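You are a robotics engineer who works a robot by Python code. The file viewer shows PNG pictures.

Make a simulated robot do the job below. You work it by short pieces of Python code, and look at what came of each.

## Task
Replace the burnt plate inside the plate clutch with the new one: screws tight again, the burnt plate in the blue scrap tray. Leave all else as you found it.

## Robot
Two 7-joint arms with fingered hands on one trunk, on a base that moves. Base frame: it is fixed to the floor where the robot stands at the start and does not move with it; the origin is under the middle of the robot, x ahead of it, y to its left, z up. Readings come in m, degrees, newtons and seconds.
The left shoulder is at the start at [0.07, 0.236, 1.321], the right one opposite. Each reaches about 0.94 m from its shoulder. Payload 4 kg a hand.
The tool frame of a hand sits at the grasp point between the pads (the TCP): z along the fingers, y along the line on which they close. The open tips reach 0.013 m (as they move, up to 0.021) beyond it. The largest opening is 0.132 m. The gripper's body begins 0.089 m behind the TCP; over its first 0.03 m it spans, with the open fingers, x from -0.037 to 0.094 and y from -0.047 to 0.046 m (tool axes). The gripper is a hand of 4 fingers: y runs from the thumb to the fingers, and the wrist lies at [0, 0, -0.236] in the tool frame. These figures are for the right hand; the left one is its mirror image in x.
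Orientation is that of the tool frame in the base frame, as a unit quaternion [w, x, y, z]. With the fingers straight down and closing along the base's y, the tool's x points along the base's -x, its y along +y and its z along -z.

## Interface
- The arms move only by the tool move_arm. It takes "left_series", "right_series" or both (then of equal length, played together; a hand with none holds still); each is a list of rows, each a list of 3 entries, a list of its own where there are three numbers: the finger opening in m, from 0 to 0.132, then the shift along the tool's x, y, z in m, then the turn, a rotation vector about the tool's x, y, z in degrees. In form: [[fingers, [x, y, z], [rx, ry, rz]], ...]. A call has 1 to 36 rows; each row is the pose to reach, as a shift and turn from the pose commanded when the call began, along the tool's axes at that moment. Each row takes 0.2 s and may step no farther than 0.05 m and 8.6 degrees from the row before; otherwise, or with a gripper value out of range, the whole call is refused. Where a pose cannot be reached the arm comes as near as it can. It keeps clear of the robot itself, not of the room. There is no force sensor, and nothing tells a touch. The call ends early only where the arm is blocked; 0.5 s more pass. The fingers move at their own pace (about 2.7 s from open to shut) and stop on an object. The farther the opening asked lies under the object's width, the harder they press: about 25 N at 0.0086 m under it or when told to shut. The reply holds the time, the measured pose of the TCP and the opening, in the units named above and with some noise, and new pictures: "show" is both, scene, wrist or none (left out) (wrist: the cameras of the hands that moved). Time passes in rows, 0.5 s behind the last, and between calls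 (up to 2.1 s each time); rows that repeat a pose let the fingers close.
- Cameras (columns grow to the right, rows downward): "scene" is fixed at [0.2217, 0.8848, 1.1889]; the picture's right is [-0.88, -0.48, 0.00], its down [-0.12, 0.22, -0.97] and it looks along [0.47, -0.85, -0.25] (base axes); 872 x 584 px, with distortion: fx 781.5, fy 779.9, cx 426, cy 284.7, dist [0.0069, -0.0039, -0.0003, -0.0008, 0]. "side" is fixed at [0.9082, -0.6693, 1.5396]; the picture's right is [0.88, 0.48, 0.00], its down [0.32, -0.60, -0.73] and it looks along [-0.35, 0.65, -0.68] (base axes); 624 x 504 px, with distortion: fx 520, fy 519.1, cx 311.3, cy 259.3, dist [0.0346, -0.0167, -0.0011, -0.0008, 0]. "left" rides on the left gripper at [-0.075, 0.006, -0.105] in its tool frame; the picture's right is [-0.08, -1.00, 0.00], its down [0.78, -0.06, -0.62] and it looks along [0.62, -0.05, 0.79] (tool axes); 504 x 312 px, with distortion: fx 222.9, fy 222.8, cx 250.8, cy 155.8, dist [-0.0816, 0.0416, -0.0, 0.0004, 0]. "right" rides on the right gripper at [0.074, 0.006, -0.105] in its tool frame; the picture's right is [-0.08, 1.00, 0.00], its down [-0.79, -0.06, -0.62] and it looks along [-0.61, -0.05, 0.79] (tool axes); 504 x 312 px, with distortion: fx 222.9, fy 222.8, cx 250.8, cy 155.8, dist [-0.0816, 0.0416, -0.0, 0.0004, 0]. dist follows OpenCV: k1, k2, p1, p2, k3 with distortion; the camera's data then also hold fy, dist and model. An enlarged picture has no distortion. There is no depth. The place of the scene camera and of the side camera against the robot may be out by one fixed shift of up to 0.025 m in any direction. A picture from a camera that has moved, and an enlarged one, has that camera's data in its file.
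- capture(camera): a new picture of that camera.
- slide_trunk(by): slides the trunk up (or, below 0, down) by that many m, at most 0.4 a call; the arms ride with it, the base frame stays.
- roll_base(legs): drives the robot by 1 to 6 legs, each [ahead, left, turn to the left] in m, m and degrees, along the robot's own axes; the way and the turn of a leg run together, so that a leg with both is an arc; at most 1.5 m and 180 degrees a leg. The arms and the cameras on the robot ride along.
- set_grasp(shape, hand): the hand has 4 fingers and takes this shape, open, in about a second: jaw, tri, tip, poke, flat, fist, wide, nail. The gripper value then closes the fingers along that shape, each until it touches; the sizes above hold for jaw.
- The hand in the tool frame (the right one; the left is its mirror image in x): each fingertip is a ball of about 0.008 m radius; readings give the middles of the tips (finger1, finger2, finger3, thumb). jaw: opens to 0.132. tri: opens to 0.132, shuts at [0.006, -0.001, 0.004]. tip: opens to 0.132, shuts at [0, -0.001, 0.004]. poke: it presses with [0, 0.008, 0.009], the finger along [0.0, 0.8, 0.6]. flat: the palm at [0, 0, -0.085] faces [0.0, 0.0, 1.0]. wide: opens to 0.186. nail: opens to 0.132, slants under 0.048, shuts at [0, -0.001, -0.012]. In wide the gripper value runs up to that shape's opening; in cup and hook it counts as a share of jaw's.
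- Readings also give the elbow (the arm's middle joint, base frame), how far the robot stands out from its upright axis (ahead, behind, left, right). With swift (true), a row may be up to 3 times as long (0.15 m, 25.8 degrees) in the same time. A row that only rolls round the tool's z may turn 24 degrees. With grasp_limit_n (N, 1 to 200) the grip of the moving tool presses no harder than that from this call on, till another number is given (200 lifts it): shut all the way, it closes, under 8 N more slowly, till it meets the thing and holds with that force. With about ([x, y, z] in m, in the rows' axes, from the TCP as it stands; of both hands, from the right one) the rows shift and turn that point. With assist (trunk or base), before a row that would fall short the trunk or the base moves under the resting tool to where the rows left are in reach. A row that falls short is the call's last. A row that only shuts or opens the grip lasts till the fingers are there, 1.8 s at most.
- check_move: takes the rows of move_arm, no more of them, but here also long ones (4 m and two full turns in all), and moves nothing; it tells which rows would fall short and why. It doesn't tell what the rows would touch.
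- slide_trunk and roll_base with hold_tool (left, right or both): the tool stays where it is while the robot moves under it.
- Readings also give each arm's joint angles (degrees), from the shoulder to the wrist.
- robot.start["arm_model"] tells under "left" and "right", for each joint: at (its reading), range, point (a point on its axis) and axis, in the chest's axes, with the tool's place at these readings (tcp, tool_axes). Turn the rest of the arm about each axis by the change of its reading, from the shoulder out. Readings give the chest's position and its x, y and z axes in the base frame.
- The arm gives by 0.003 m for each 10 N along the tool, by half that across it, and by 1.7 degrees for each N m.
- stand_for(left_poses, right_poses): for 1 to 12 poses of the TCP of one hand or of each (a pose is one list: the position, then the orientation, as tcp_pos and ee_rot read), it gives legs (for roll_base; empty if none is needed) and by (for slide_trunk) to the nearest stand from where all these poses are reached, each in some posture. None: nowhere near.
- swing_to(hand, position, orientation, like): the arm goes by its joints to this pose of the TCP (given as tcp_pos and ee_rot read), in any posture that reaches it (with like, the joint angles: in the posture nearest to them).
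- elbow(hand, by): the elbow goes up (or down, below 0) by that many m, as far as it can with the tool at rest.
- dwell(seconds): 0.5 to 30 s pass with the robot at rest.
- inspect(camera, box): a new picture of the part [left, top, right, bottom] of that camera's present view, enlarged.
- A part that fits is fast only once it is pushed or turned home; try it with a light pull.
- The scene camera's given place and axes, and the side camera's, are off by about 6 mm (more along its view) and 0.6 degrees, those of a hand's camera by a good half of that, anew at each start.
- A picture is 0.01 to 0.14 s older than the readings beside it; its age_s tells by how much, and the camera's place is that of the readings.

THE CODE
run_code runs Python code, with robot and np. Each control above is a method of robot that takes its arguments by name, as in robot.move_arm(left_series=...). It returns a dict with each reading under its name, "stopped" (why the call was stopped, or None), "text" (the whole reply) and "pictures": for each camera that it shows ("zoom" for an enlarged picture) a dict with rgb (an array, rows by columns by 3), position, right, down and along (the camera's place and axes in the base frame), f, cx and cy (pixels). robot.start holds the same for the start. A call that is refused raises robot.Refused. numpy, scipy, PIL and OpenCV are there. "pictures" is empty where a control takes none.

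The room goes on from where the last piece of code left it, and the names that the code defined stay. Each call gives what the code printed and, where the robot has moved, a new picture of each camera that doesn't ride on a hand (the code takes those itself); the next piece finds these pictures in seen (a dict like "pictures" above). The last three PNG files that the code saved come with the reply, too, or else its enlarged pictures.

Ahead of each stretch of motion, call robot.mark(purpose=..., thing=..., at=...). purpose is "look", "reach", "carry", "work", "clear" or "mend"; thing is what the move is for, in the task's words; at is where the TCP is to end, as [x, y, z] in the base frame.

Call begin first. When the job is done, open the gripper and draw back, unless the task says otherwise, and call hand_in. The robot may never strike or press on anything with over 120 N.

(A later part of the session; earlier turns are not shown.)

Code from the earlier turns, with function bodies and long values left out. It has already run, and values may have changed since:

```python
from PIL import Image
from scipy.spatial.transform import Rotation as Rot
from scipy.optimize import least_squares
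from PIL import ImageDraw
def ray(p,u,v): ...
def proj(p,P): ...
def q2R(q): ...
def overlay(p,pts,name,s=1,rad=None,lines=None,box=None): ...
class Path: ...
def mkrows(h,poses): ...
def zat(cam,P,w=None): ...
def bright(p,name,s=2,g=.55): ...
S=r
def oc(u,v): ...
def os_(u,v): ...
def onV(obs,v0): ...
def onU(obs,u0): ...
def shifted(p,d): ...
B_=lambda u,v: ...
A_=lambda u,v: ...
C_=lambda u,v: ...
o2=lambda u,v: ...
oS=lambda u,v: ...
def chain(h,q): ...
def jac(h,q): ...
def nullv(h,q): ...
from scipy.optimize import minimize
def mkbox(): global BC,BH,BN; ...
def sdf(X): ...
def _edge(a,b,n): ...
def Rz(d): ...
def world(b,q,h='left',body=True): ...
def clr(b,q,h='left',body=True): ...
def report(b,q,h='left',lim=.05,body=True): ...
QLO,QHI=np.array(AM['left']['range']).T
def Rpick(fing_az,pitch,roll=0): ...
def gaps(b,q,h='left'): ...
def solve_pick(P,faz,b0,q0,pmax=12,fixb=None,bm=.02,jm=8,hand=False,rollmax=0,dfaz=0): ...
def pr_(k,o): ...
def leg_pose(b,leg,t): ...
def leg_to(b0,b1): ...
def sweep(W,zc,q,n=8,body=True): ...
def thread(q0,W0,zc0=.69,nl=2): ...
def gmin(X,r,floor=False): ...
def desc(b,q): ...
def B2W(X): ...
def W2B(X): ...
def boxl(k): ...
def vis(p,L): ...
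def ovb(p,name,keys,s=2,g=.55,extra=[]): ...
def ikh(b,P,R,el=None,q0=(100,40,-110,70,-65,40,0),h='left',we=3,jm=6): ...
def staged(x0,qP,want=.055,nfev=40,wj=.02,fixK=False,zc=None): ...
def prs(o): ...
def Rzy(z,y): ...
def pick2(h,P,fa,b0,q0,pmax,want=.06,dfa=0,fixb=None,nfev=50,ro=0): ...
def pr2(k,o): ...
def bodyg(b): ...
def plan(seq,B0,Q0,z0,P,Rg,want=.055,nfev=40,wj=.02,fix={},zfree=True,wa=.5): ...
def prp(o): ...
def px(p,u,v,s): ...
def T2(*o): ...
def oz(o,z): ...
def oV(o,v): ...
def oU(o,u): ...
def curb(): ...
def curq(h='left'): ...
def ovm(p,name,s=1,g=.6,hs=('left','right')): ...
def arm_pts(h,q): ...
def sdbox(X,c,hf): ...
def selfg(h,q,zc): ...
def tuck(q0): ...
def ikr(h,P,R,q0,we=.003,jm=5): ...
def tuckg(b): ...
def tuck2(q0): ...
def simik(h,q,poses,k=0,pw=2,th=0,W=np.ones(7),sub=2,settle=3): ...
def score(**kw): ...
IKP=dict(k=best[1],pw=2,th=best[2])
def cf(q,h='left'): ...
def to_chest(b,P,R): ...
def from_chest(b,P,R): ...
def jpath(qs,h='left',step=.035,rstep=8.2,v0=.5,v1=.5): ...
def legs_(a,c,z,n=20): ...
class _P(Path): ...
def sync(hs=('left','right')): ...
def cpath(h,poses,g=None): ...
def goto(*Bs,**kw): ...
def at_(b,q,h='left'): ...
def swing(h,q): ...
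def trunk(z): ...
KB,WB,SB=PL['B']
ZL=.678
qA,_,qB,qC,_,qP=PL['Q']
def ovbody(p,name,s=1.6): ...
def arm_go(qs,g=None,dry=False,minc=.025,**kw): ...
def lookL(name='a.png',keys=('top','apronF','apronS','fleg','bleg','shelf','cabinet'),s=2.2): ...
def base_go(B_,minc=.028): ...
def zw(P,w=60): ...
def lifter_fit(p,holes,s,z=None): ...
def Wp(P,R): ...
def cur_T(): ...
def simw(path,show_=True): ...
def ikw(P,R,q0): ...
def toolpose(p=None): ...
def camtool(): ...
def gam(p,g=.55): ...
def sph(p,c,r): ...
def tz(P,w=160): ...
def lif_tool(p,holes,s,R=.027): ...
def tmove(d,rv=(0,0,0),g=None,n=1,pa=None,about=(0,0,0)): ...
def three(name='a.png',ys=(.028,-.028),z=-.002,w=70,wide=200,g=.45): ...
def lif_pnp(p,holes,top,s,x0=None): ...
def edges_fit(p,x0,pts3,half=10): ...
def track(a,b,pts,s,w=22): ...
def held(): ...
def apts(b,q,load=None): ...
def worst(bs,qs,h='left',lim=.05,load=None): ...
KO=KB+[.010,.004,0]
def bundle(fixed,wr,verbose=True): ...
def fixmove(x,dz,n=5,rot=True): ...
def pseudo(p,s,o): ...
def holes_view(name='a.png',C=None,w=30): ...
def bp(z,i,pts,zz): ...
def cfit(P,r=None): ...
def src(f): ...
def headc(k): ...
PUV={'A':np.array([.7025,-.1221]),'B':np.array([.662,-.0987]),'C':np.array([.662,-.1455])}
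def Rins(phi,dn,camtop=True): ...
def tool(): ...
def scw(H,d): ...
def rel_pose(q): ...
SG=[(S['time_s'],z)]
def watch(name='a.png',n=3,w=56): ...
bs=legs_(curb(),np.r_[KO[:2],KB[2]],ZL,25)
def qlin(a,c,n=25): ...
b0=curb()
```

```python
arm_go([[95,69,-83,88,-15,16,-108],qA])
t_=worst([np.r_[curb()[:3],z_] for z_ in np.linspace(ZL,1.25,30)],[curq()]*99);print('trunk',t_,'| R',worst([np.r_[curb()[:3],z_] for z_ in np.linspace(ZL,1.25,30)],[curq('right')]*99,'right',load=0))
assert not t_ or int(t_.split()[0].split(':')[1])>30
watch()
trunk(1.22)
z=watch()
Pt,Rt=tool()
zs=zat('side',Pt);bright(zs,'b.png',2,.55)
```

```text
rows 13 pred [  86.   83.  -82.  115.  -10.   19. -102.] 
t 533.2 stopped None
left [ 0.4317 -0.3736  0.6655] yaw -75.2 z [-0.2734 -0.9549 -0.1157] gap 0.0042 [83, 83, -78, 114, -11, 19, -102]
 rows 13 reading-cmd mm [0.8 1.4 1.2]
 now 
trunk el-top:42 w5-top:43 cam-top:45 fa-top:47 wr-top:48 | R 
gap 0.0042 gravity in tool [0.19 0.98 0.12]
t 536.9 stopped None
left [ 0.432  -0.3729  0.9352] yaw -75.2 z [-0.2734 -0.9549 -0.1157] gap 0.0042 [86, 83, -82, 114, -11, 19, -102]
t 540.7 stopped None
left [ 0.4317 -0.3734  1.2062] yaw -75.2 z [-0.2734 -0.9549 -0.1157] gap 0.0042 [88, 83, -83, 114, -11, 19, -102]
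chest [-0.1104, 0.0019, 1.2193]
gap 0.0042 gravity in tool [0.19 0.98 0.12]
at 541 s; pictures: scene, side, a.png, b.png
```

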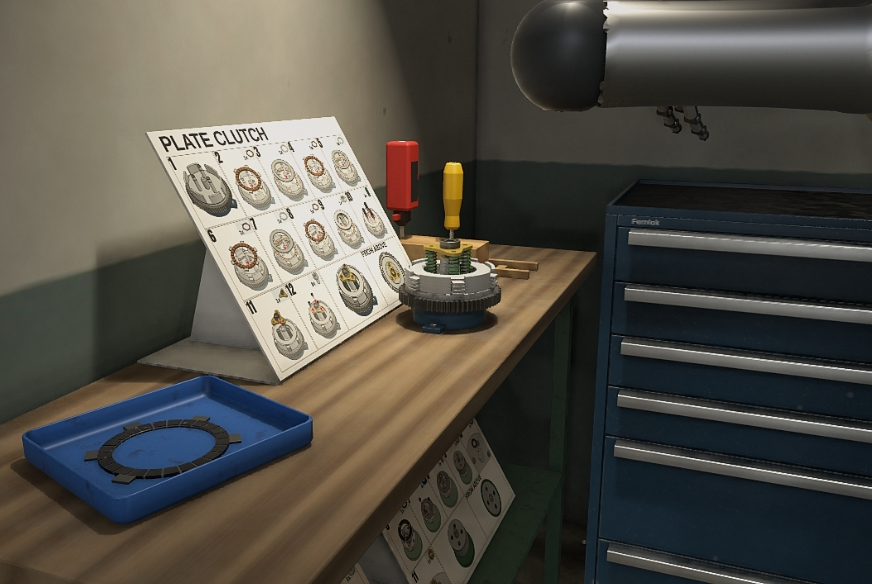

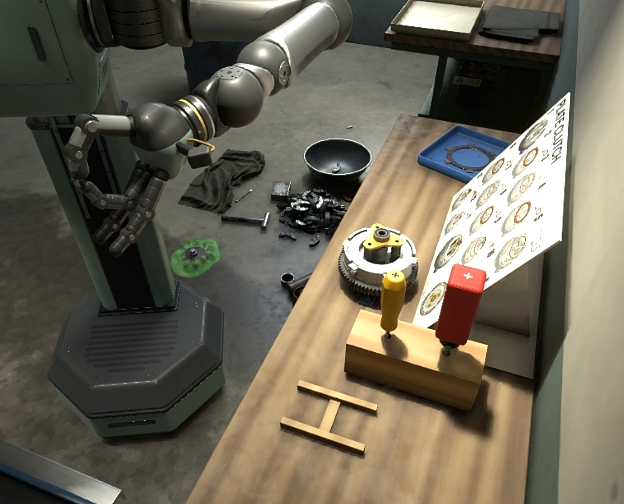

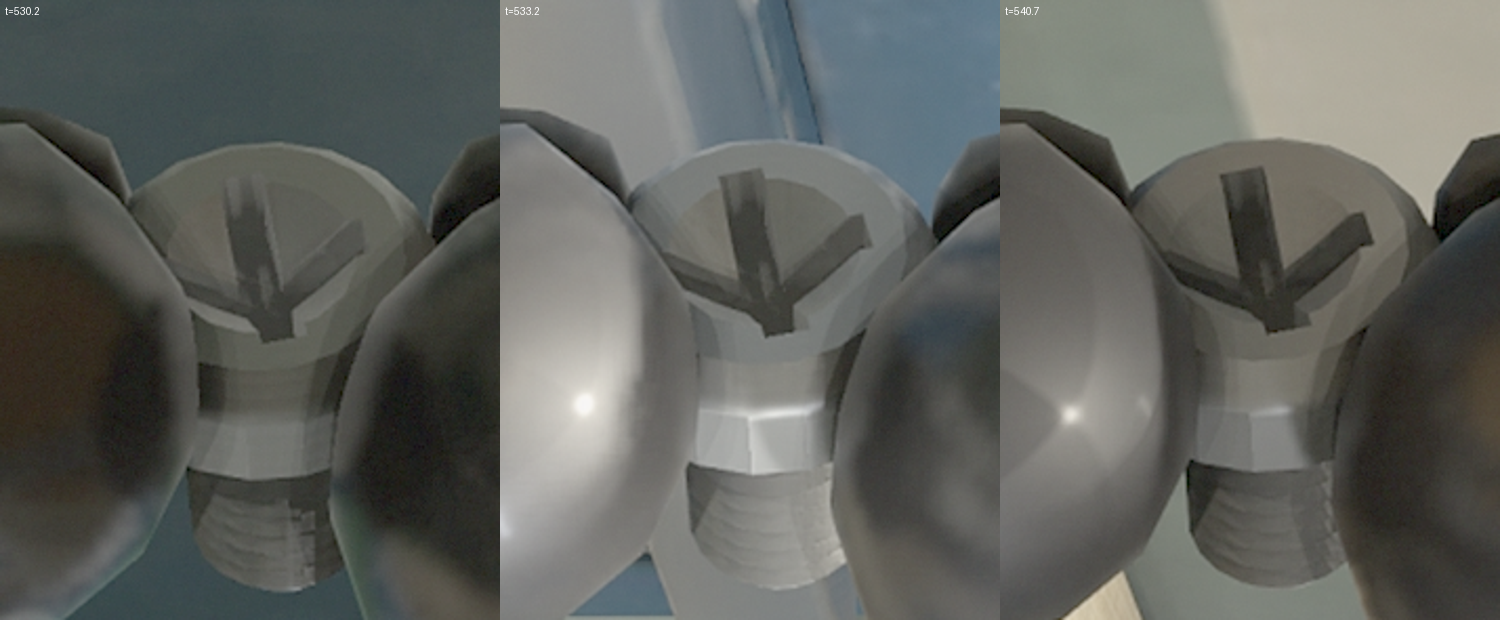

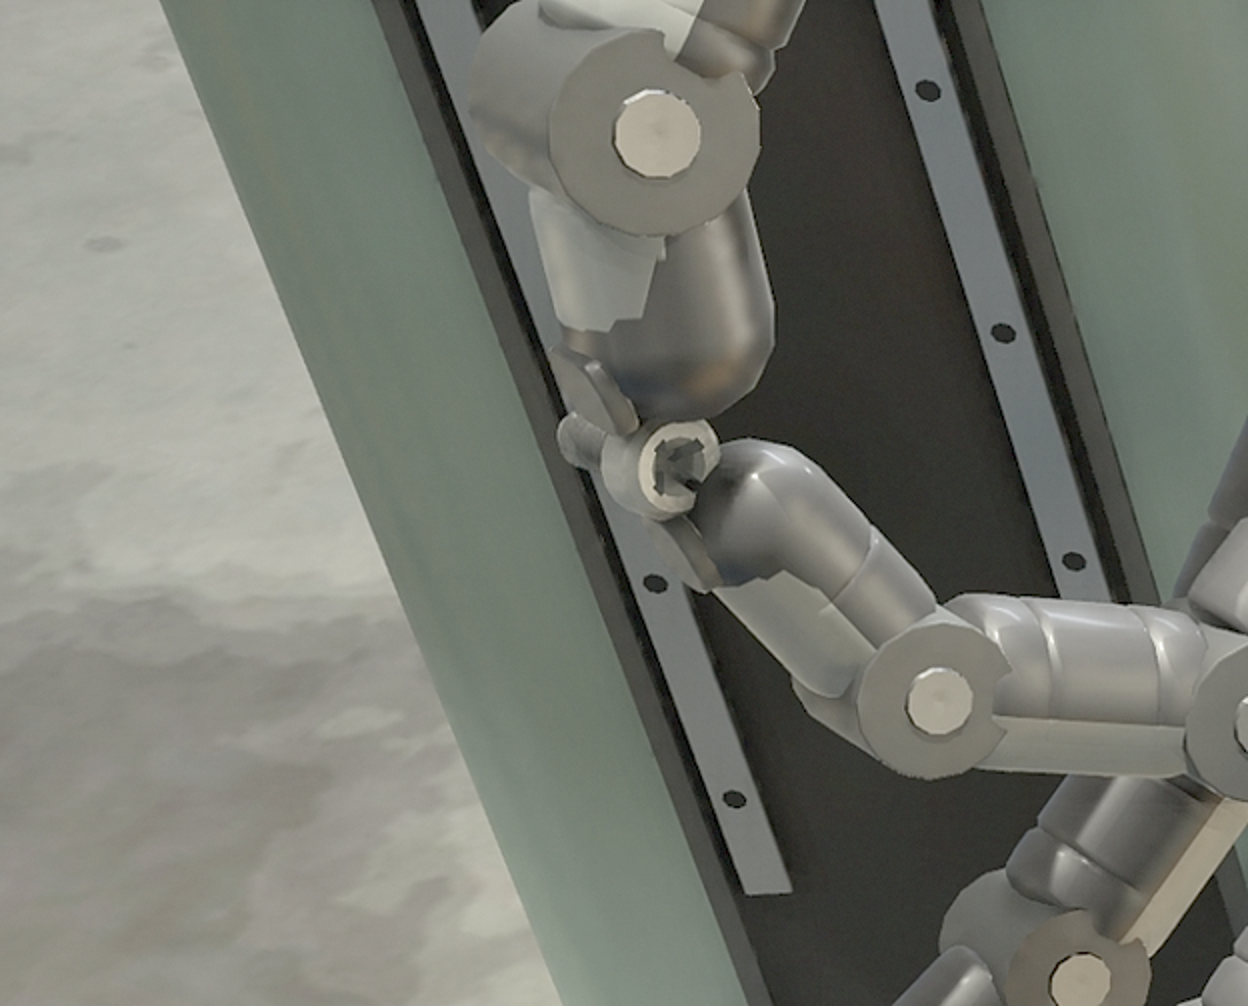

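```python
zg=tz([0.003,-.0038,-.005],50);bright(zg,'a.png',2.8,.5)
Pt,Rt=tool()
o1,r1=ray(*px(zs,680,467,2));o2,r2=ray(*px(zs,578,440,2))
Hh=o1+r1*((Pt-o1)@r1);bq=(Hh-o2)@r2;cq=np.linalg.norm(Hh-o2)**2-.0147**2;tt=bq+np.sqrt(bq*bq-cq);dd=(o2+r2*tt-Hh)/.0147
print('dir in tool (side cam)',Rt.T@dd,'view',Rt.T@r1)
```

```text
dir in tool (side cam) [ 0.9591 -0.0918  0.2678] view [ 0.9033  0.3806 -0.198 ]
at 541 s; pictures: a.png
```

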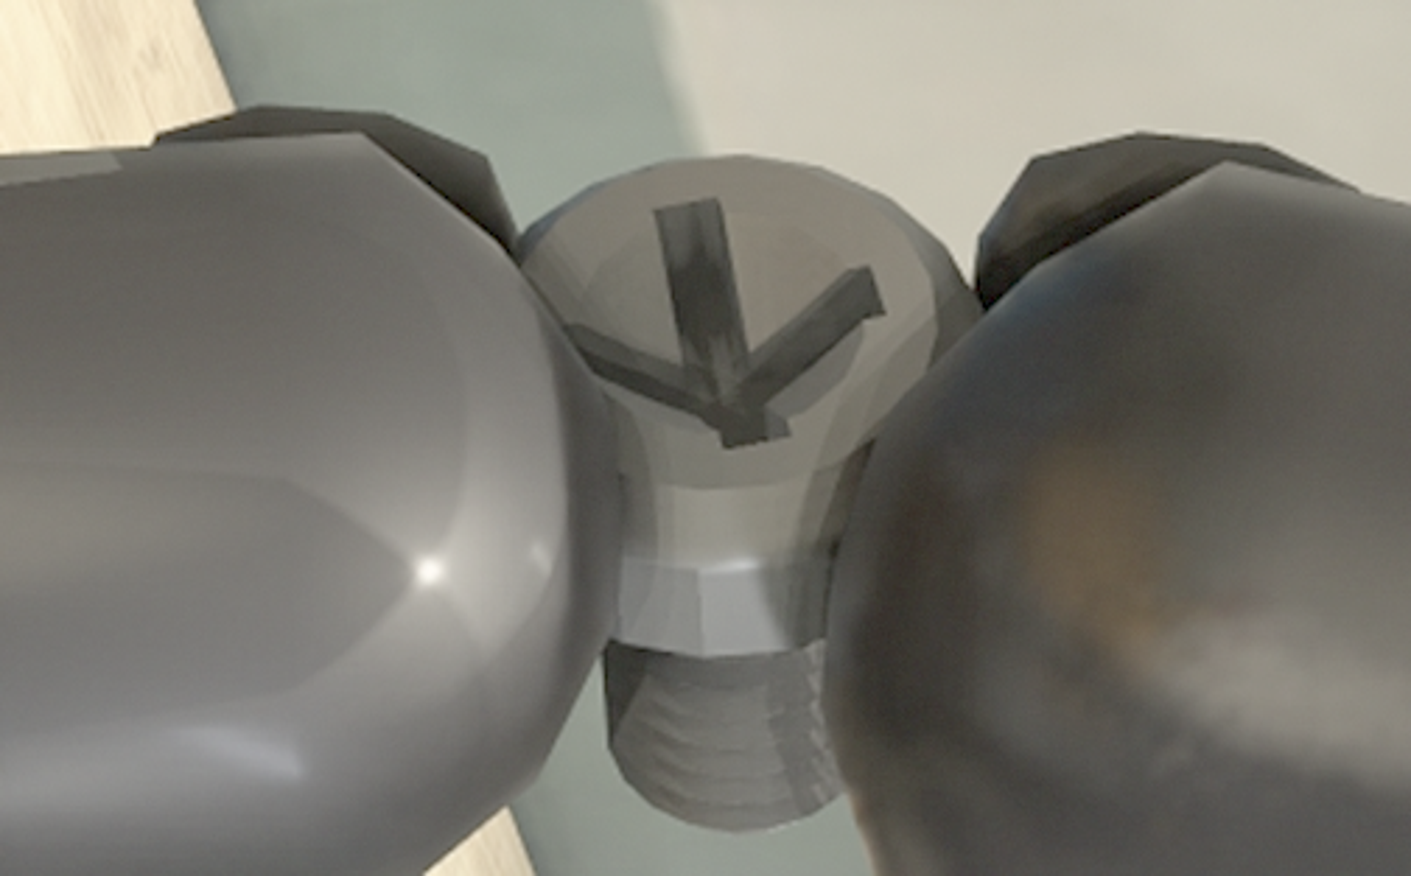

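```python
GEO=np.array([(0,.0043),(.0011,.00545),(.004,.00545),(.0142,.0029),(.015,.0022)])
def scw(H,d,G=None,n=49):
    d=np.array(d,float);d=d/np.linalg.norm(d);a=np.cross(d,[0,1,.01]);a/=np.linalg.norm(a);b=np.cross(d,a);t=np.linspace(0,2*np.pi,n)[:,None]
    return [H+d*s+r*(a*np.cos(t)+b*np.sin(t)) for s,r in (GEO if G is None else G)]
def pdist(uv,L):
    a,b=L[:-1],L[1:];t=np.clip(((uv-a)*(b-a)).sum(1)/((b-a)**2).sum(1),0,1);c=a+(b-a)*t[:,None];i=np.argmin(np.linalg.norm(c-uv,axis=1))
    return np.linalg.norm(c[i]-uv)*np.sign(np.linalg.norm(uv-L.mean(0))-np.linalg.norm(c[i]-L.mean(0)))
def fitscw(z,s,pts,H0,d0,wd=0,geo=False,wz=1):
    d0=np.array(d0,float);d0/=np.linalg.norm(d0);e1=np.cross(d0,[0,1,.01]);e1/=np.linalg.norm(e1);e2=np.cross(d0,e1);al=H0-z['position'];al/=np.linalg.norm(al)
    def un(x):
        d=d0+e1*x[3]/100+e2*x[4]/100;return H0+x[:3]/1000,d/np.linalg.norm(d),GEO+(np.r_[0,x[5:]].reshape(-1,2)/1000 if geo else 0)
    def f(x):
        H,d,G=un(x);C=[proj(z,L) for L in scw(H,d,G,120)]
        return np.r_[[pdist((np.array(p)+.5)/s-.5,C[i]) for i in pts for p in pts[i]],x[3:5]*wd,x[:3]@al*wz*.5,x[5:]*4]
    o=least_squares(f,np.zeros(14 if geo else 5));H,d,G=un(o.x);print('H',(H*1000).round(2),'d',d.round(3),'tip',((H+d*G[-1,0])*1000).round(2),'rms %.2f'%np.sqrt(np.mean(o.fun**2)));return H,d,G
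pts={0:[(730,155),(935,320),(880,435),(740,487),(680,487),(820,170)],1:[(700,568),(760,563),(975,300),(525,245)],2:[(710,655),(620,643),(820,642)],3:[(740,832),(650,800),(610,740),(835,795)]}
H,d,G=fitscw(zg,2.8,pts,np.array([-.002,-.0015,-.0045]),[.959,-.09,.268])
H,d,G=fitscw(zg,2.8,pts,np.array([-.002,-.0015,-.0045]),[.959,-.09,.268],geo=True,wd=.5);print((G*1000).round(2))
overlay(gam(zg,.5),[],'a.png',2.8,lines=scw(H,d,G))
```

```text
H [ 0.37 -1.85 -2.99] d [ 0.959 -0.115  0.26 ] tip [14.74 -3.57  0.92] rms 1.48
H [-0.92 -1.73 -4.63] d [ 0.956 -0.113  0.27 ] tip [13.43 -3.41 -0.59] rms 0.58
[[ 0.    4.25]
 [ 1.31  5.2 ]
 [ 3.98  5.5 ]
 [14.2   2.87]
 [15.    2.2 ]]
at 541 s; pictures: a.png
```

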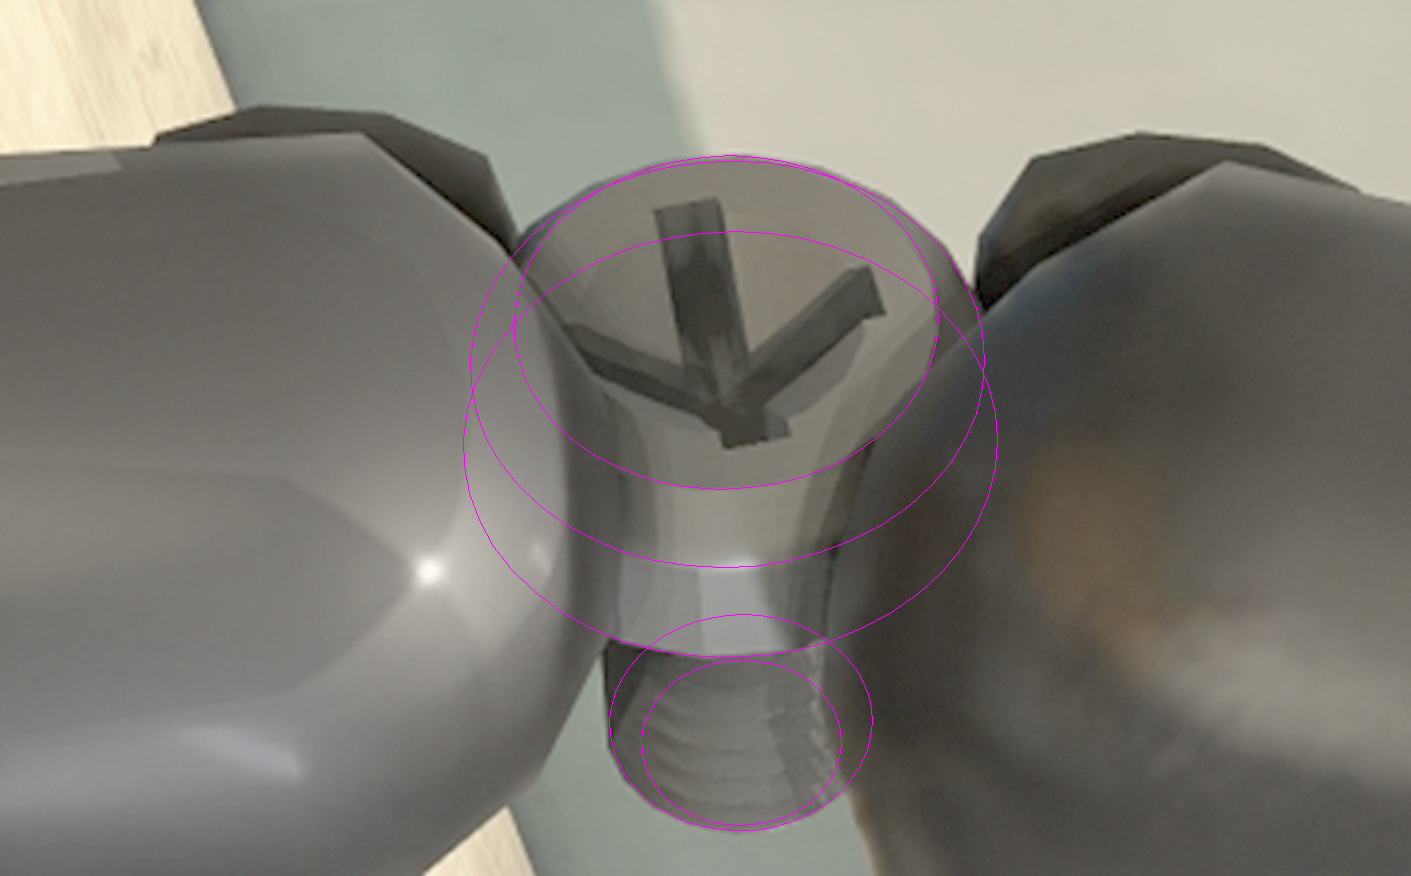

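```python
DS=np.array([.957,-.105,.268]);DS/=np.linalg.norm(DS);TIP=np.array([.0135,-.0034,-.0005])
def Rins2(phi,d):
    ax=np.cross(d,[1,0,0]);s=np.linalg.norm(ax);return Rins(phi,0)@Rot.from_rotvec(ax/s*np.arctan2(s,d[0])).as_matrix()
b=curb()
for phi in (0,5,10,15):
    R_=Rins2(phi,DS);q,e=ikh(b,np.r_[PUV['C'],.976]-R_@TIP,R_,q0=np.array([18,-5,21,112,64,-24,51.]))
    qe,e2=ikh(b,np.r_[PUV['C']-[.03,.005],1.065]-R_@TIP,R_,q0=q)
    print(phi,q.round(),'%.1f'%e,qe.round(),'%.1f'%e2,worst([b]*99,qlin(curq(),qe)),world(b,qe,body=False)[0][10].round(2))
for z_ in ([30,0,10],[0,10,40],[-10,15,50]):
    R_=Rins2(5,DS);qe,e2=ikh(b,np.r_[PUV['C']-[.03,.005],1.065]-R_@TIP,R_,q0=np.r_[z_,115,40,-24,70.]);print(qe.round(),e2)
```

```text
0 [ 11.   0.  21. 117.  58. -37.  48.] 0.0 [ 26.  -8.  22. 126.  69. -36.  19.] 0.0  [ 0.18 -0.12  0.92]
5 [ 16.  -2.  21. 114.  63. -31.  45.] 0.0 [ 29. -10.  22. 124.  71. -29.  20.] 0.0  [ 0.17 -0.13  0.93]
10 [ 20.  -5.  22. 111.  66. -25.  43.] 0.0 [ 31. -11.  22. 120.  72. -22.  21.] 0.0  [ 0.17 -0.15  0.94]
15 [ 24.  -7.  23. 107.  68. -19.  42.] 0.0 [ 34. -12.  22. 117.  73. -16.  22.] 0.0  [ 0.17 -0.16  0.95]
[ 29. -10.  22. 124.  70. -29.  20.] 0.0008174701768851235
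[ 29. -10.  22. 124.  70. -29.  19.] 0.0008970783878037308
[ 29. -10.  22. 124.  70. -29.  19.] 0.0009277707093669444
at 541 s; pictures: none, as the robot has not moved
```

```python
R_=Rins2(5,DS);qe,e2=ikh(b,np.r_[PUV['C']-[.03,.005],1.07]-R_@TIP,R_,q0=np.array([20,-5,21,118,64,-24,40.]));print(qe.round())
try:
    r=swing('left',qe);print(r['text'][:600])
except robot.Refused as e: print('refused',e)
z=watch()
```

```text
[ 30. -10.  22. 124.  71. -29.  18.]
refused it found no way there; nothing moved
gap 0.0042 gravity in tool [0.19 0.98 0.12]
at 541 s; pictures: scene, side, a.png
```

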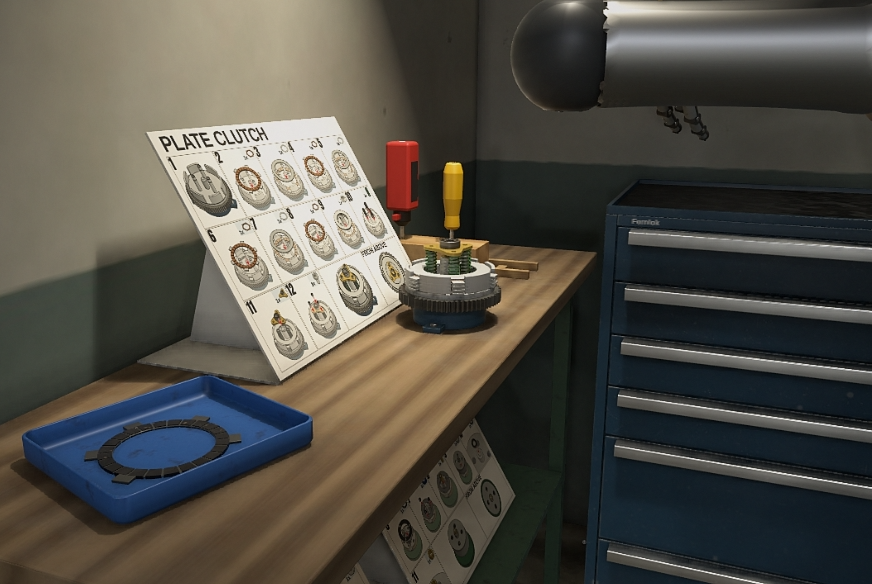

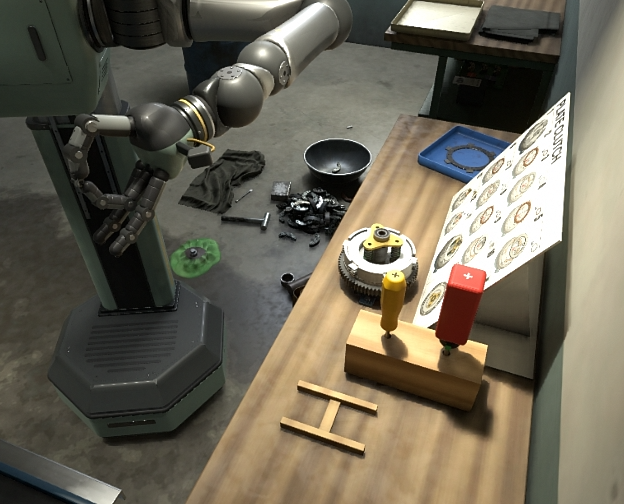

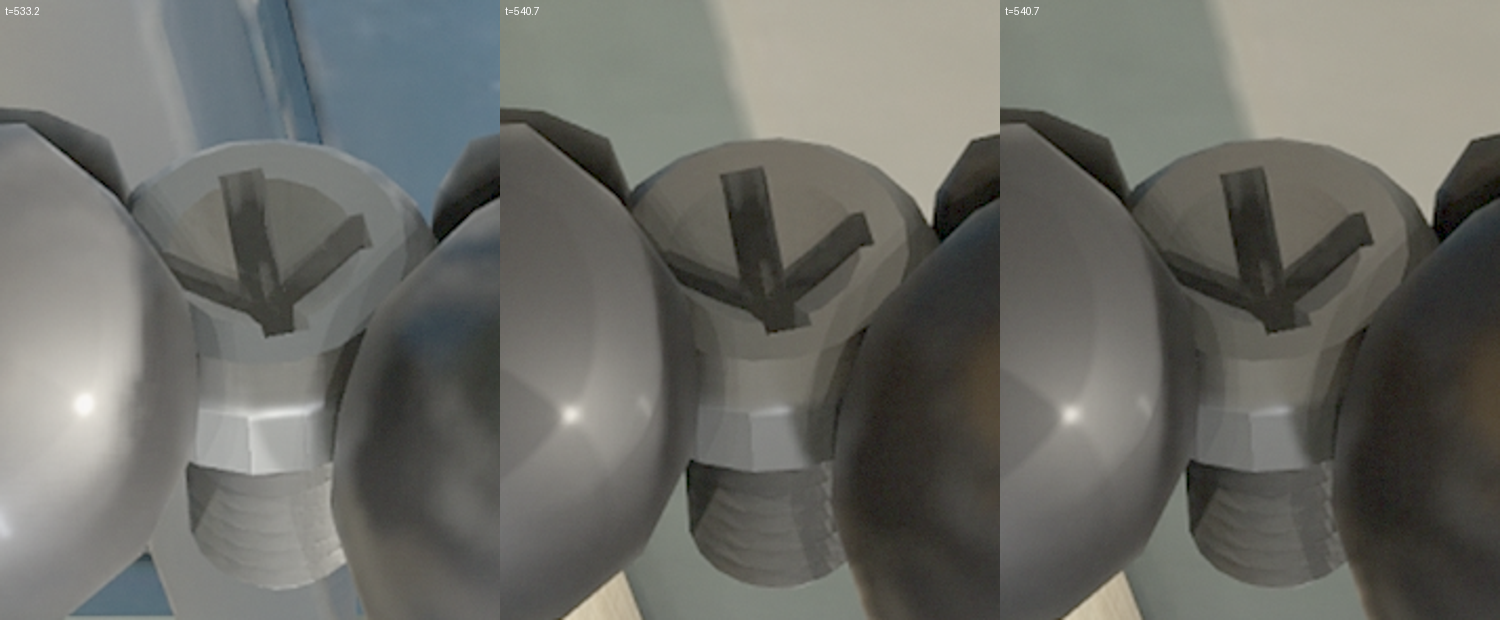

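```python
b=curb();q0=curq()
def devi(qa,qb,n=21):
    TT=np.array([cf(q)[0] for q in qlin(qa,qb,n)]);a,c=TT[0],TT[-1];t=np.clip((TT-a)@(c-a)/max((c-a)@(c-a),1e-9),0,1)
    return np.linalg.norm(TT-a-t[:,None]*(c-a),axis=1).max(),min(a[2],c[2])-TT[:,2].min(),np.linalg.norm(np.diff(TT,axis=0),axis=1).sum()
for mids in ([],[[20,70,0,112,0,10,-60]],[[0,60,10,115,30,0,-30]],[[10,40,10,115,30,0,0]]):
    ps=jpath([q0]+mids+[qe]);Q=simik('left',q0,ps,**IKP);print(len(ps),Q[-1].round(),'err %.3f'%np.linalg.norm(cf(Q[-1])[0]-ps[-1][0]),worst([b]*99,Q))
def cost(x):
    d1=devi(q0,x);d2=devi(x,qe)
    return d1[2]+d2[2]+.002*(np.abs(x-q0).max()+np.abs(qe-x).max())+20*(max(0,d1[0]-.15)+max(0,d2[0]-.15)+max(0,d1[1]-.02)+max(0,d2[1]-.02))
o=minimize(cost,(q0+qe)/2+[-20,15,10,0,0,0,0],method='Powell',bounds=list(zip(QLO+8,QHI-8)),options=dict(maxfev=1500));qm=o.x
print(qm.round(),devi(q0,qm),devi(qm,qe),world(b,qm,body=False)[2],worst([b]*99,qlin(q0,qm)+qlin(qm,qe)))
ps=jpath([qm,qe]);Q=simik('left',qm,ps,**IKP);print(len(ps),Q[-1].round())
```

```text
47 [ 29.  -7.  19. 124.  74. -30.  19.] err 0.000 
39 [ 28.  -6.  18. 123.  76. -31.  20.] err 0.000 
39 [ 28.  -6.  18. 123.  75. -31.  19.] err 0.000 
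41 [ 28.  -5.  18. 123.  76. -31.  20.] err 0.000 
[  1.  62. -34. 115.  76. -10. -21.] (np.float64(0.04945579943052084), np.float64(0.0), np.float64(0.3465159362516584)) (np.float64(0.1062234274028108), np.float64(0.0), np.float64(0.2886156485559754)) [ 0.5696 -0.2626  1.1423] 
21 [ 28.  -6.  19. 123.  75. -31.  19.]
at 541 s; pictures: none, as the robot has not moved
```

```python
Pw,Rw=rel_pose(qe)
for ctrl,rot in (([],(0,1)),([(0.55,-0.30,1.2)],(0,1)),([(0.55,-0.30,1.25)],(0,1)),([(0.5,-0.35,1.25),(0.62,-0.2,1.2)],(0,1))):
    pa=Path('left').curve([B2W(np.array(v))[0] for v in ctrl],Pw,Rw,step=.04,rot=rot);Q=simw(pa)
    print(Q[::4].round().astype(int).tolist(),'err %.3f'%np.linalg.norm(cf(Q[-1])[0]-cf(qe)[0]))
    print(robot.check_move(left_series=mkrows('left',pa.p))['text'][:400])
for mids in ([qm],[[10,62,-20,115,40,0,-40]]):
    ps=jpath([q0]+mids+[qe]);Q=simik('left',q0,ps,**IKP);print(len(ps),Q[::4].round().astype(int).tolist(),Q[-1].round(),'err %.3f'%np.linalg.norm(cf(Q[-1])[0]-ps[-1][0]),worst([b]*99,Q))
    print(robot.check_move(left_series=mkrows('left',cpath('left',ps).p)[:36])['text'][:400])
```

```text
rows 15 pred [ 128.   62. -147.  101.  -84.  -60.  -75.] thumb-drivers:34
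[[91, 85, -82, 118, -19, 12, -102], [100, 89, -76, 128, -53, -10, -99], [101, 87, -76, 133, -84, -32, -91], [141, 67, -147, 117, -84, -53, -76]] err 0.106
left hand would fall short: row 11, 12, 13, 14, 15 (row 11: joint 3, 5 at its end (1 is at the shoulder); short by 0.021 m and 5.0 degrees; another posture of the arm reaches the last pose; with assist the robot looks for a place from which the rows are in reach)
left fingertips at the last pose, as now bent (base frame): [[0.645, 0.011, 1.111], [0.64, -0.063, 1.085], [0.631, 0.013, 1.067], [0.643
rows 15 pred [ 135.   71. -147.  105.  -84.  -64.  -84.] thumb-drivers:44
[[91, 85, -81, 118, -20, 12, -102], [102, 87, -74, 124, -57, -7, -100], [140, 86, -113, 128, -81, -29, -95], [143, 73, -144, 116, -84, -53, -84]] err 0.108
left hand would fall short: row 11, 12, 13, 14, 15 (row 11: joint 3, 5 at its end (1 is at the shoulder); short by 0.015 m and 4.0 degrees; another posture of the arm reaches the last pose; with assist the robot looks for a place from which the rows are in reach)
left fingertips at the last pose, as now bent (base frame): [[0.645, 0.011, 1.111], [0.64, -0.063, 1.085], [0.631, 0.013, 1.067], [0.643
rows 15 pred [ 128.   62. -147.  101.  -84.  -60.  -75.] thumb-drivers:33 fing-items:34
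[[92, 85, -81, 117, -20, 13, -102], [104, 86, -73, 122, -60, -6, -100], [135, 86, -104, 127, -84, -26, -96], [139, 64, -147, 123, -84, -52, -70]] err 0.106
left hand would fall short: row 11, 12, 13, 14, 15 (row 11: joint 1, 3, 5 at its end (1 is at the shoulder); short by 0.026 m and 6.0 degrees; another posture of the arm reaches the last pose; with assist the robot looks for a place from which the rows are in reach)
left fingertips at the last pose, as now bent (base frame): [[0.645, 0.011, 1.111], [0.64, -0.063, 1.085], [0.631, 0.013, 1.067], [0.
rows 15 pred [-40. 144.   6. 119. -84. -40. -44.] 
[[92, 85, -81, 117, -21, 13, -102], [105, 85, -73, 121, -61, -5, -100], [136, 86, -104, 124, -83, -26, -100], [-28, 120, 19, 122, -84, -53, -65]] err 0.032
left hand would fall short: row 10, 11, 12, 13, 14, 15 (row 10: joint 1, 5 at its end (1 is at the shoulder); short by 0.013 m and 3.0 degrees; another posture of the arm reaches the last pose; with assist the robot looks for a place from which the rows are in reach)
left fingertips at the last pose, as now bent (base frame): [[0.645, 0.011, 1.111], [0.64, -0.063, 1.085], [0.631, 0.013, 1.067], [0
40 [[87, 83, -84, 114, -7, 18, -99], [81, 79, -84, 115, 8, 13, -85], [75, 74, -84, 115, 27, 7, -69], [68, 69, -81, 115, 45, 0, -51], [61, 64, -76, 115, 64, -9, -35], [55, 61, -69, 115, 81, -19, -19], [34, 50, -38, 117, 84, -23, -8], [25, 35, -16, 119, 84, -26, 2], [24, 19, -1, 121, 82, -28, 10], [25, 5, 10, 122, 80, -30, 17]] [ 28.  -6.  19. 123.  75. -31.  19.] err 0.000 
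left hand would fall short: row 28, 29, 30, 31, 32, 33, 34, 35, 36 (row 28: joint 2, 5 at its end (1 is at the shoulder); short by 0.003 m and 39.0 degrees; another posture of the arm reaches the last pose; with assist the robot looks for a place from which the rows are in reach)
left fingertips at the last pose, as now bent (base frame): [[0.652, 0.004, 1.183], [0.652, -0.06, 1.138], [0.645, 0.01
40 [[87, 82, -83, 114, -8, 18, -98], [83, 78, -83, 115, 6, 14, -84], [77, 73, -81, 115, 23, 8, -67], [72, 68, -77, 115, 41, 0, -50], [66, 65, -71, 115, 59, -9, -33], [60, 63, -65, 115, 77, -20, -17], [39, 54, -37, 116, 84, -25, -6], [27, 38, -14, 118, 84, -28, 3], [25, 22, 0, 120, 83, -30, 11], [26, 6, 10, 122, 81, -31, 17]] [ 28.  -6.  19. 123.  75. -31.  19.] err 0.000 
left hand would fall short: row 28, 29, 30, 31, 32, 33, 34, 35, 36 (row 28: joint 2, 5 at its end (1 is at the shoulder); short by 0.003 m and 37.0 degrees; another posture of the arm reaches the last pose; with assist the robot looks for a place from which the rows are in reach)
left fingertips at the last pose, as now bent (base frame): [[0.656, 0.01, 1.189], [0.656, -0.055, 1.144], [0.649, 0.02
at 541 s; pictures: scene, side
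```

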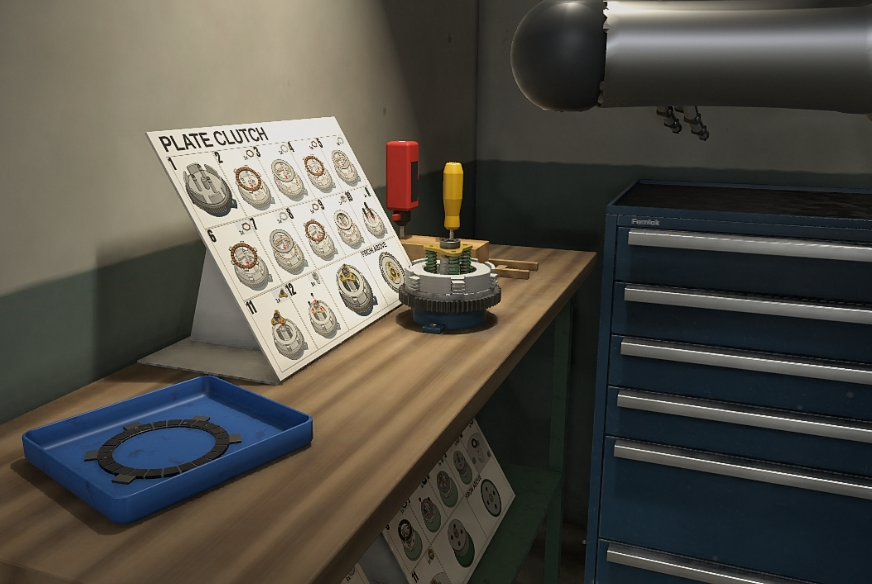

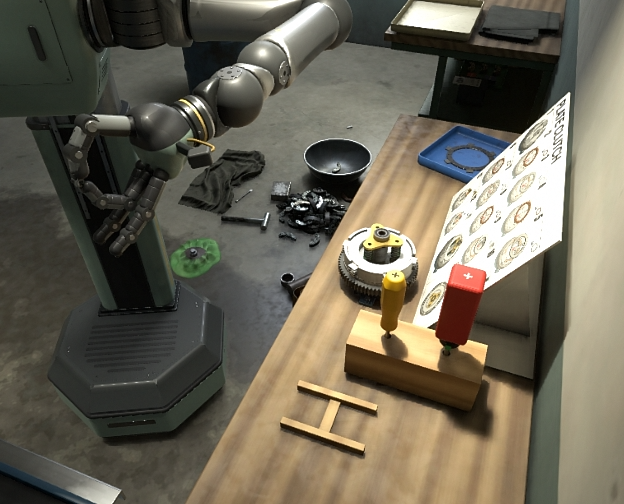

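```python
Te,Re=cf(qe)
def cost(x):
    d1=devi(q0,x,11);T,R=cf(x)
    return np.linalg.norm(T-Te)/.04+np.degrees(np.linalg.norm(Rot.from_matrix(R.T@Re).as_rotvec()))/8+np.abs(x-qe).max()/10+300*(max(0,d1[0]-.175)+max(0,d1[1]-.02)+max(0,Te[2]-T[2]))
res=[]
for x0 in (qe,(qm+qe)/2,[0,20,0,110,60,-20,40]):
    o=minimize(cost,np.array(x0,float),method='Nelder-Mead',bounds=list(zip(QLO+7,QHI-7)),options=dict(maxfev=1200,initial_simplex=np.clip(np.vstack([x0,np.array(x0)-np.eye(7)*12]),QLO+7,QHI-7)));x=o.x
    X,r_,T,R=world(b,x,body=False);res.append(x)
    print(x.round(),'%.1f'%o.fun,np.round(devi(q0,x),3),T.round(3),R[:,2].round(2),worst([b]*99,qlin(q0,x)))
```

```text
[ 12.  30.  -9. 119.  73. -50.  59.] 9.7 [0.175 0.    0.695] [ 0.636 -0.252  1.083] [ 0.96 -0.26 -0.09] 
[  2.  25.  -4. 118.  77. -21.  53.] 7.0 [0.176 0.    0.785] [ 0.636 -0.148  1.083] [0.98 0.03 0.18] 
[ -3.  26.   8. 130.  64. -48.  49.] 7.0 [0.176 0.    0.788] [ 0.638 -0.147  1.084] [ 0.98 -0.19 -0.07]
at 541 s; pictures: none, as the robot has not moved
```

```python
qS=res[2].copy()
try:
    r=swing('left',qS)
except robot.Refused as e: print('refused',e)
z=watch();print(worst([curb()],[curq()]))
w=lookL('b.png',keys=())
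```

```text
refused it found no way there; nothing moved
gap 0.0042 gravity in tool [0.19 0.98 0.12]
at 541 s; pictures: scene, side, a.png, b.png
```

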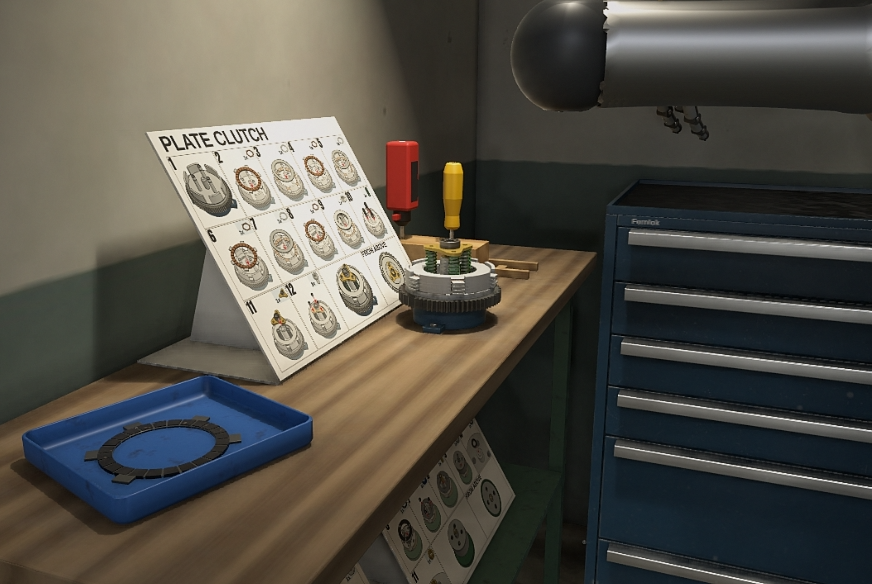

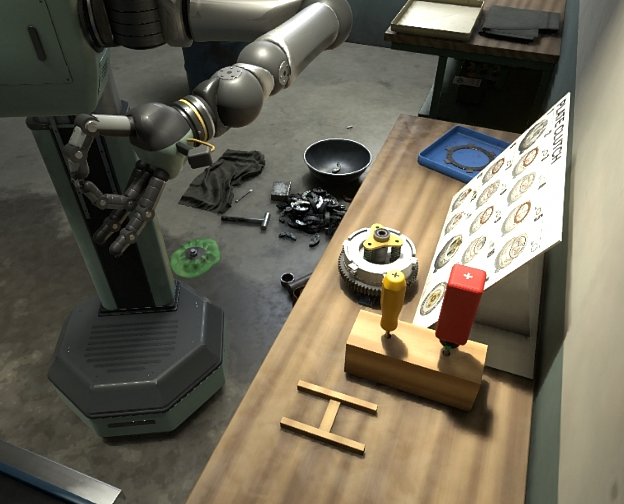

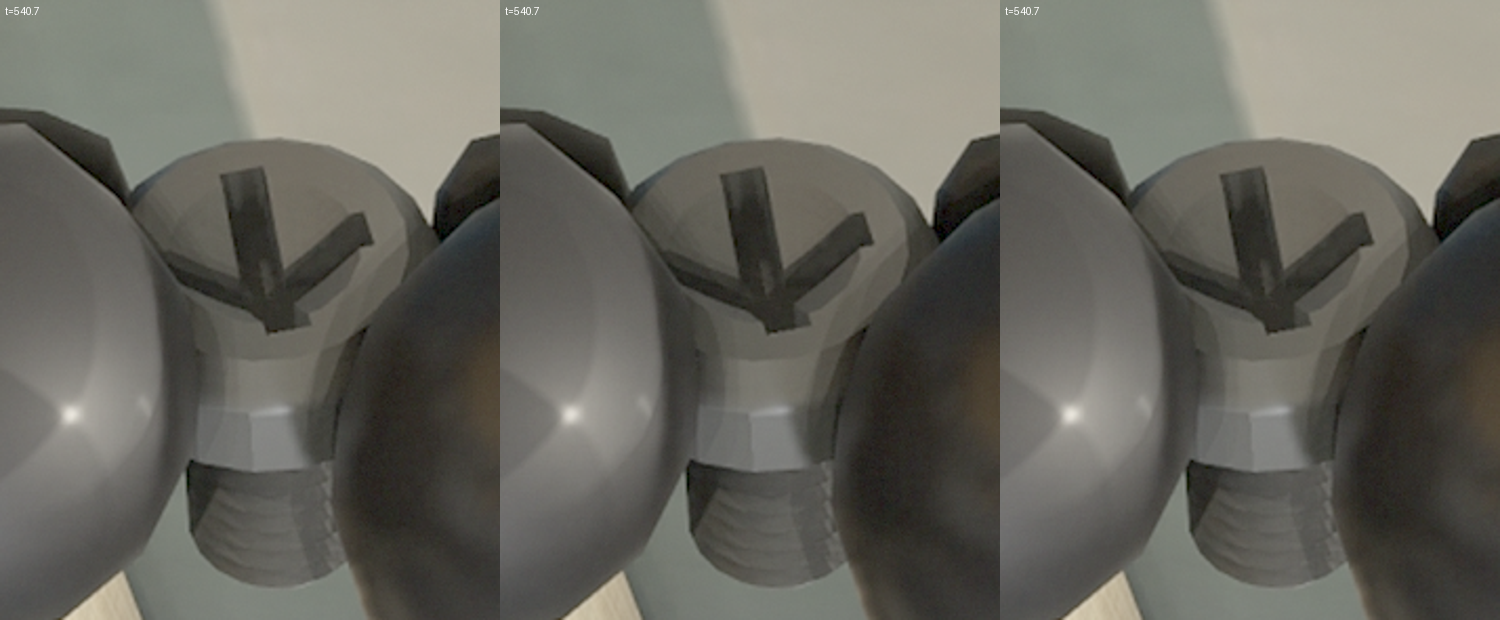

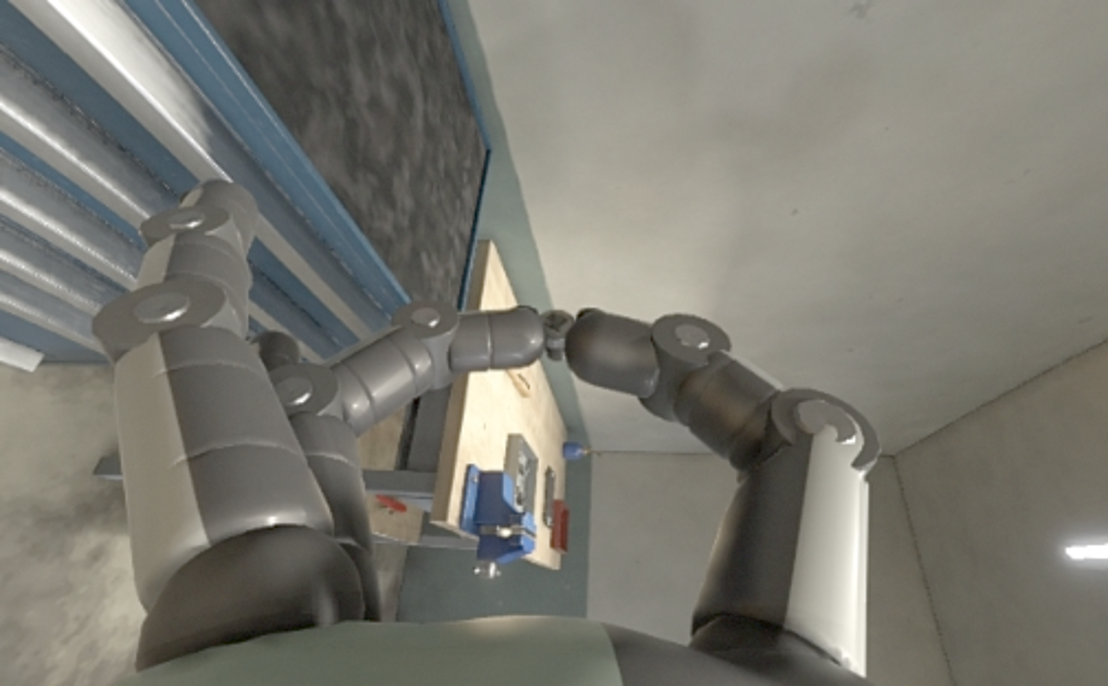

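```python
def dev2(qa,qb,n=11):
    TT=np.array([cf(q)[0] for q in qlin(qa,qb,n)]);t=np.linspace(0,1,n)[:,None]
    return np.linalg.norm(TT-TT[0]*(1-t)-TT[-1]*t,axis=1).max(),min(TT[0,2],TT[-1,2])-TT[:,2].min()
print(dev2(q0,qS),dev2(q0,qm),dev2(qm,qe))
res=[]
for lim in (.15,.11):
    def cost(x):
        d1=dev2(q0,x);T,R=cf(x)
        return np.linalg.norm(T-Te)/.04+np.degrees(np.linalg.norm(Rot.from_matrix(R.T@Re).as_rotvec()))/8+np.abs(x-qe).max()/10+300*(max(0,d1[0]-lim)+max(0,d1[1]-.02)+max(0,Te[2]-T[2]))
    for x0 in (qS,(qm+qe)/2):
        o=minimize(cost,np.array(x0,float),method='Nelder-Mead',bounds=list(zip(QLO+9,QHI-9)),options=dict(maxfev=1200,initial_simplex=np.clip(np.vstack([x0,np.array(x0)-np.eye(7)*12]),QLO+9,QHI-9)));x=o.x
        X,r_,T,R=world(b,x,body=False);res.append(x)
        print(x.round(),'%.1f'%o.fun,np.round(dev2(q0,x),3),T.round(3),R[:,2].round(2),worst([b]*99,qlin(q0,x)))
```

```text
(np.float64(0.32269796993651384), np.float64(0.0)) (np.float64(0.1384463000996128), np.float64(0.0)) (np.float64(0.10728418094295601), np.float64(0.0))
[ 45.  73. -61. 102.  66. -76.  82.] 16.9 [0.15 0.  ] [ 0.746 -0.22   1.121] [ 0.99 -0.09 -0.06] thumb-drivers:-6 load-drivers:31 load-bposter:45 fing-bposter:46 palm-drivers:46
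[  5.  86. -26. 129.  66. -99. 116.] 11.8 [0.15 0.  ] [ 0.636 -0.148  1.083] [ 0.92 -0.08 -0.39] 
[-43.  89.   8. 126.  75. -73. 117.] 13.8 [0.11 0.  ] [ 0.657 -0.165  1.083] [ 0.95 -0.27 -0.13] 
[-21.  87.   3. 129.  33. -93. 115.] 15.8 [0.11 0.  ] [ 0.641 -0.174  1.096] [ 0.96 -0.11 -0.25]
at 541 s; pictures: none, as the robot has not moved
```

```python
def cost(x):
    d1=dev2(q0,x);d2=dev2(x,qe)
    return .003*(np.abs(x-q0).max()+np.abs(qe-x).max())+devi(q0,x,9)[2]+devi(x,qe,9)[2]+30*(max(0,d1[0]-.11)+max(0,d2[0]-.11)+max(0,d1[1]-.02)+max(0,d2[1]-.02))
o=minimize(cost,qm,method='Nelder-Mead',bounds=list(zip(QLO+10,QHI-10)),options=dict(maxfev=900,initial_simplex=np.vstack([np.minimum(qm,QHI-10),np.minimum(qm,QHI-10)-np.eye(7)*10])));qM=o.x
print(qM.round(),dev2(q0,qM),dev2(qM,qe),world(b,qM,body=False)[2],worst([b]*99,qlin(q0,qM)+qlin(qM,qe)))
try:
    r=swing('left',qM);print(worst([curb()]*99,qlin(curq(),qe)),dev2(curq(),qe))
    r=swing('left',qe)
except robot.Refused as e: print('refused',e)
z=watch();print(worst([curb()],[curq()]))
w=lookL('b.png',keys=())
```

```text
code334:5: OptimizeWarning: Initial guess is not within the specified bounds
  o=minimize(cost,qm,method='Nelder-Mead',bounds=list(zip(QLO+10,QHI-10)),options=dict(maxfev=900,initial_simplex=np.vstack([np.minimum(qm,QHI-10),np.minimum(qm,QHI-10)-np.eye(7)*10])));qM=o.x
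[  3.  67. -34.  98.  74.  10. -42.] (np.float64(0.10998621336002412), np.float64(0.0)) (np.float64(0.10999906061326939), np.float64(0.0)) [ 0.5987 -0.2568  1.1659] cam-items:16 wr-items:43 palm-items:43
refused it found no way there; nothing moved
gap 0.0042 gravity in tool [0.19 0.98 0.12]
at 541 s; pictures: scene, side, a.png, b.png
```

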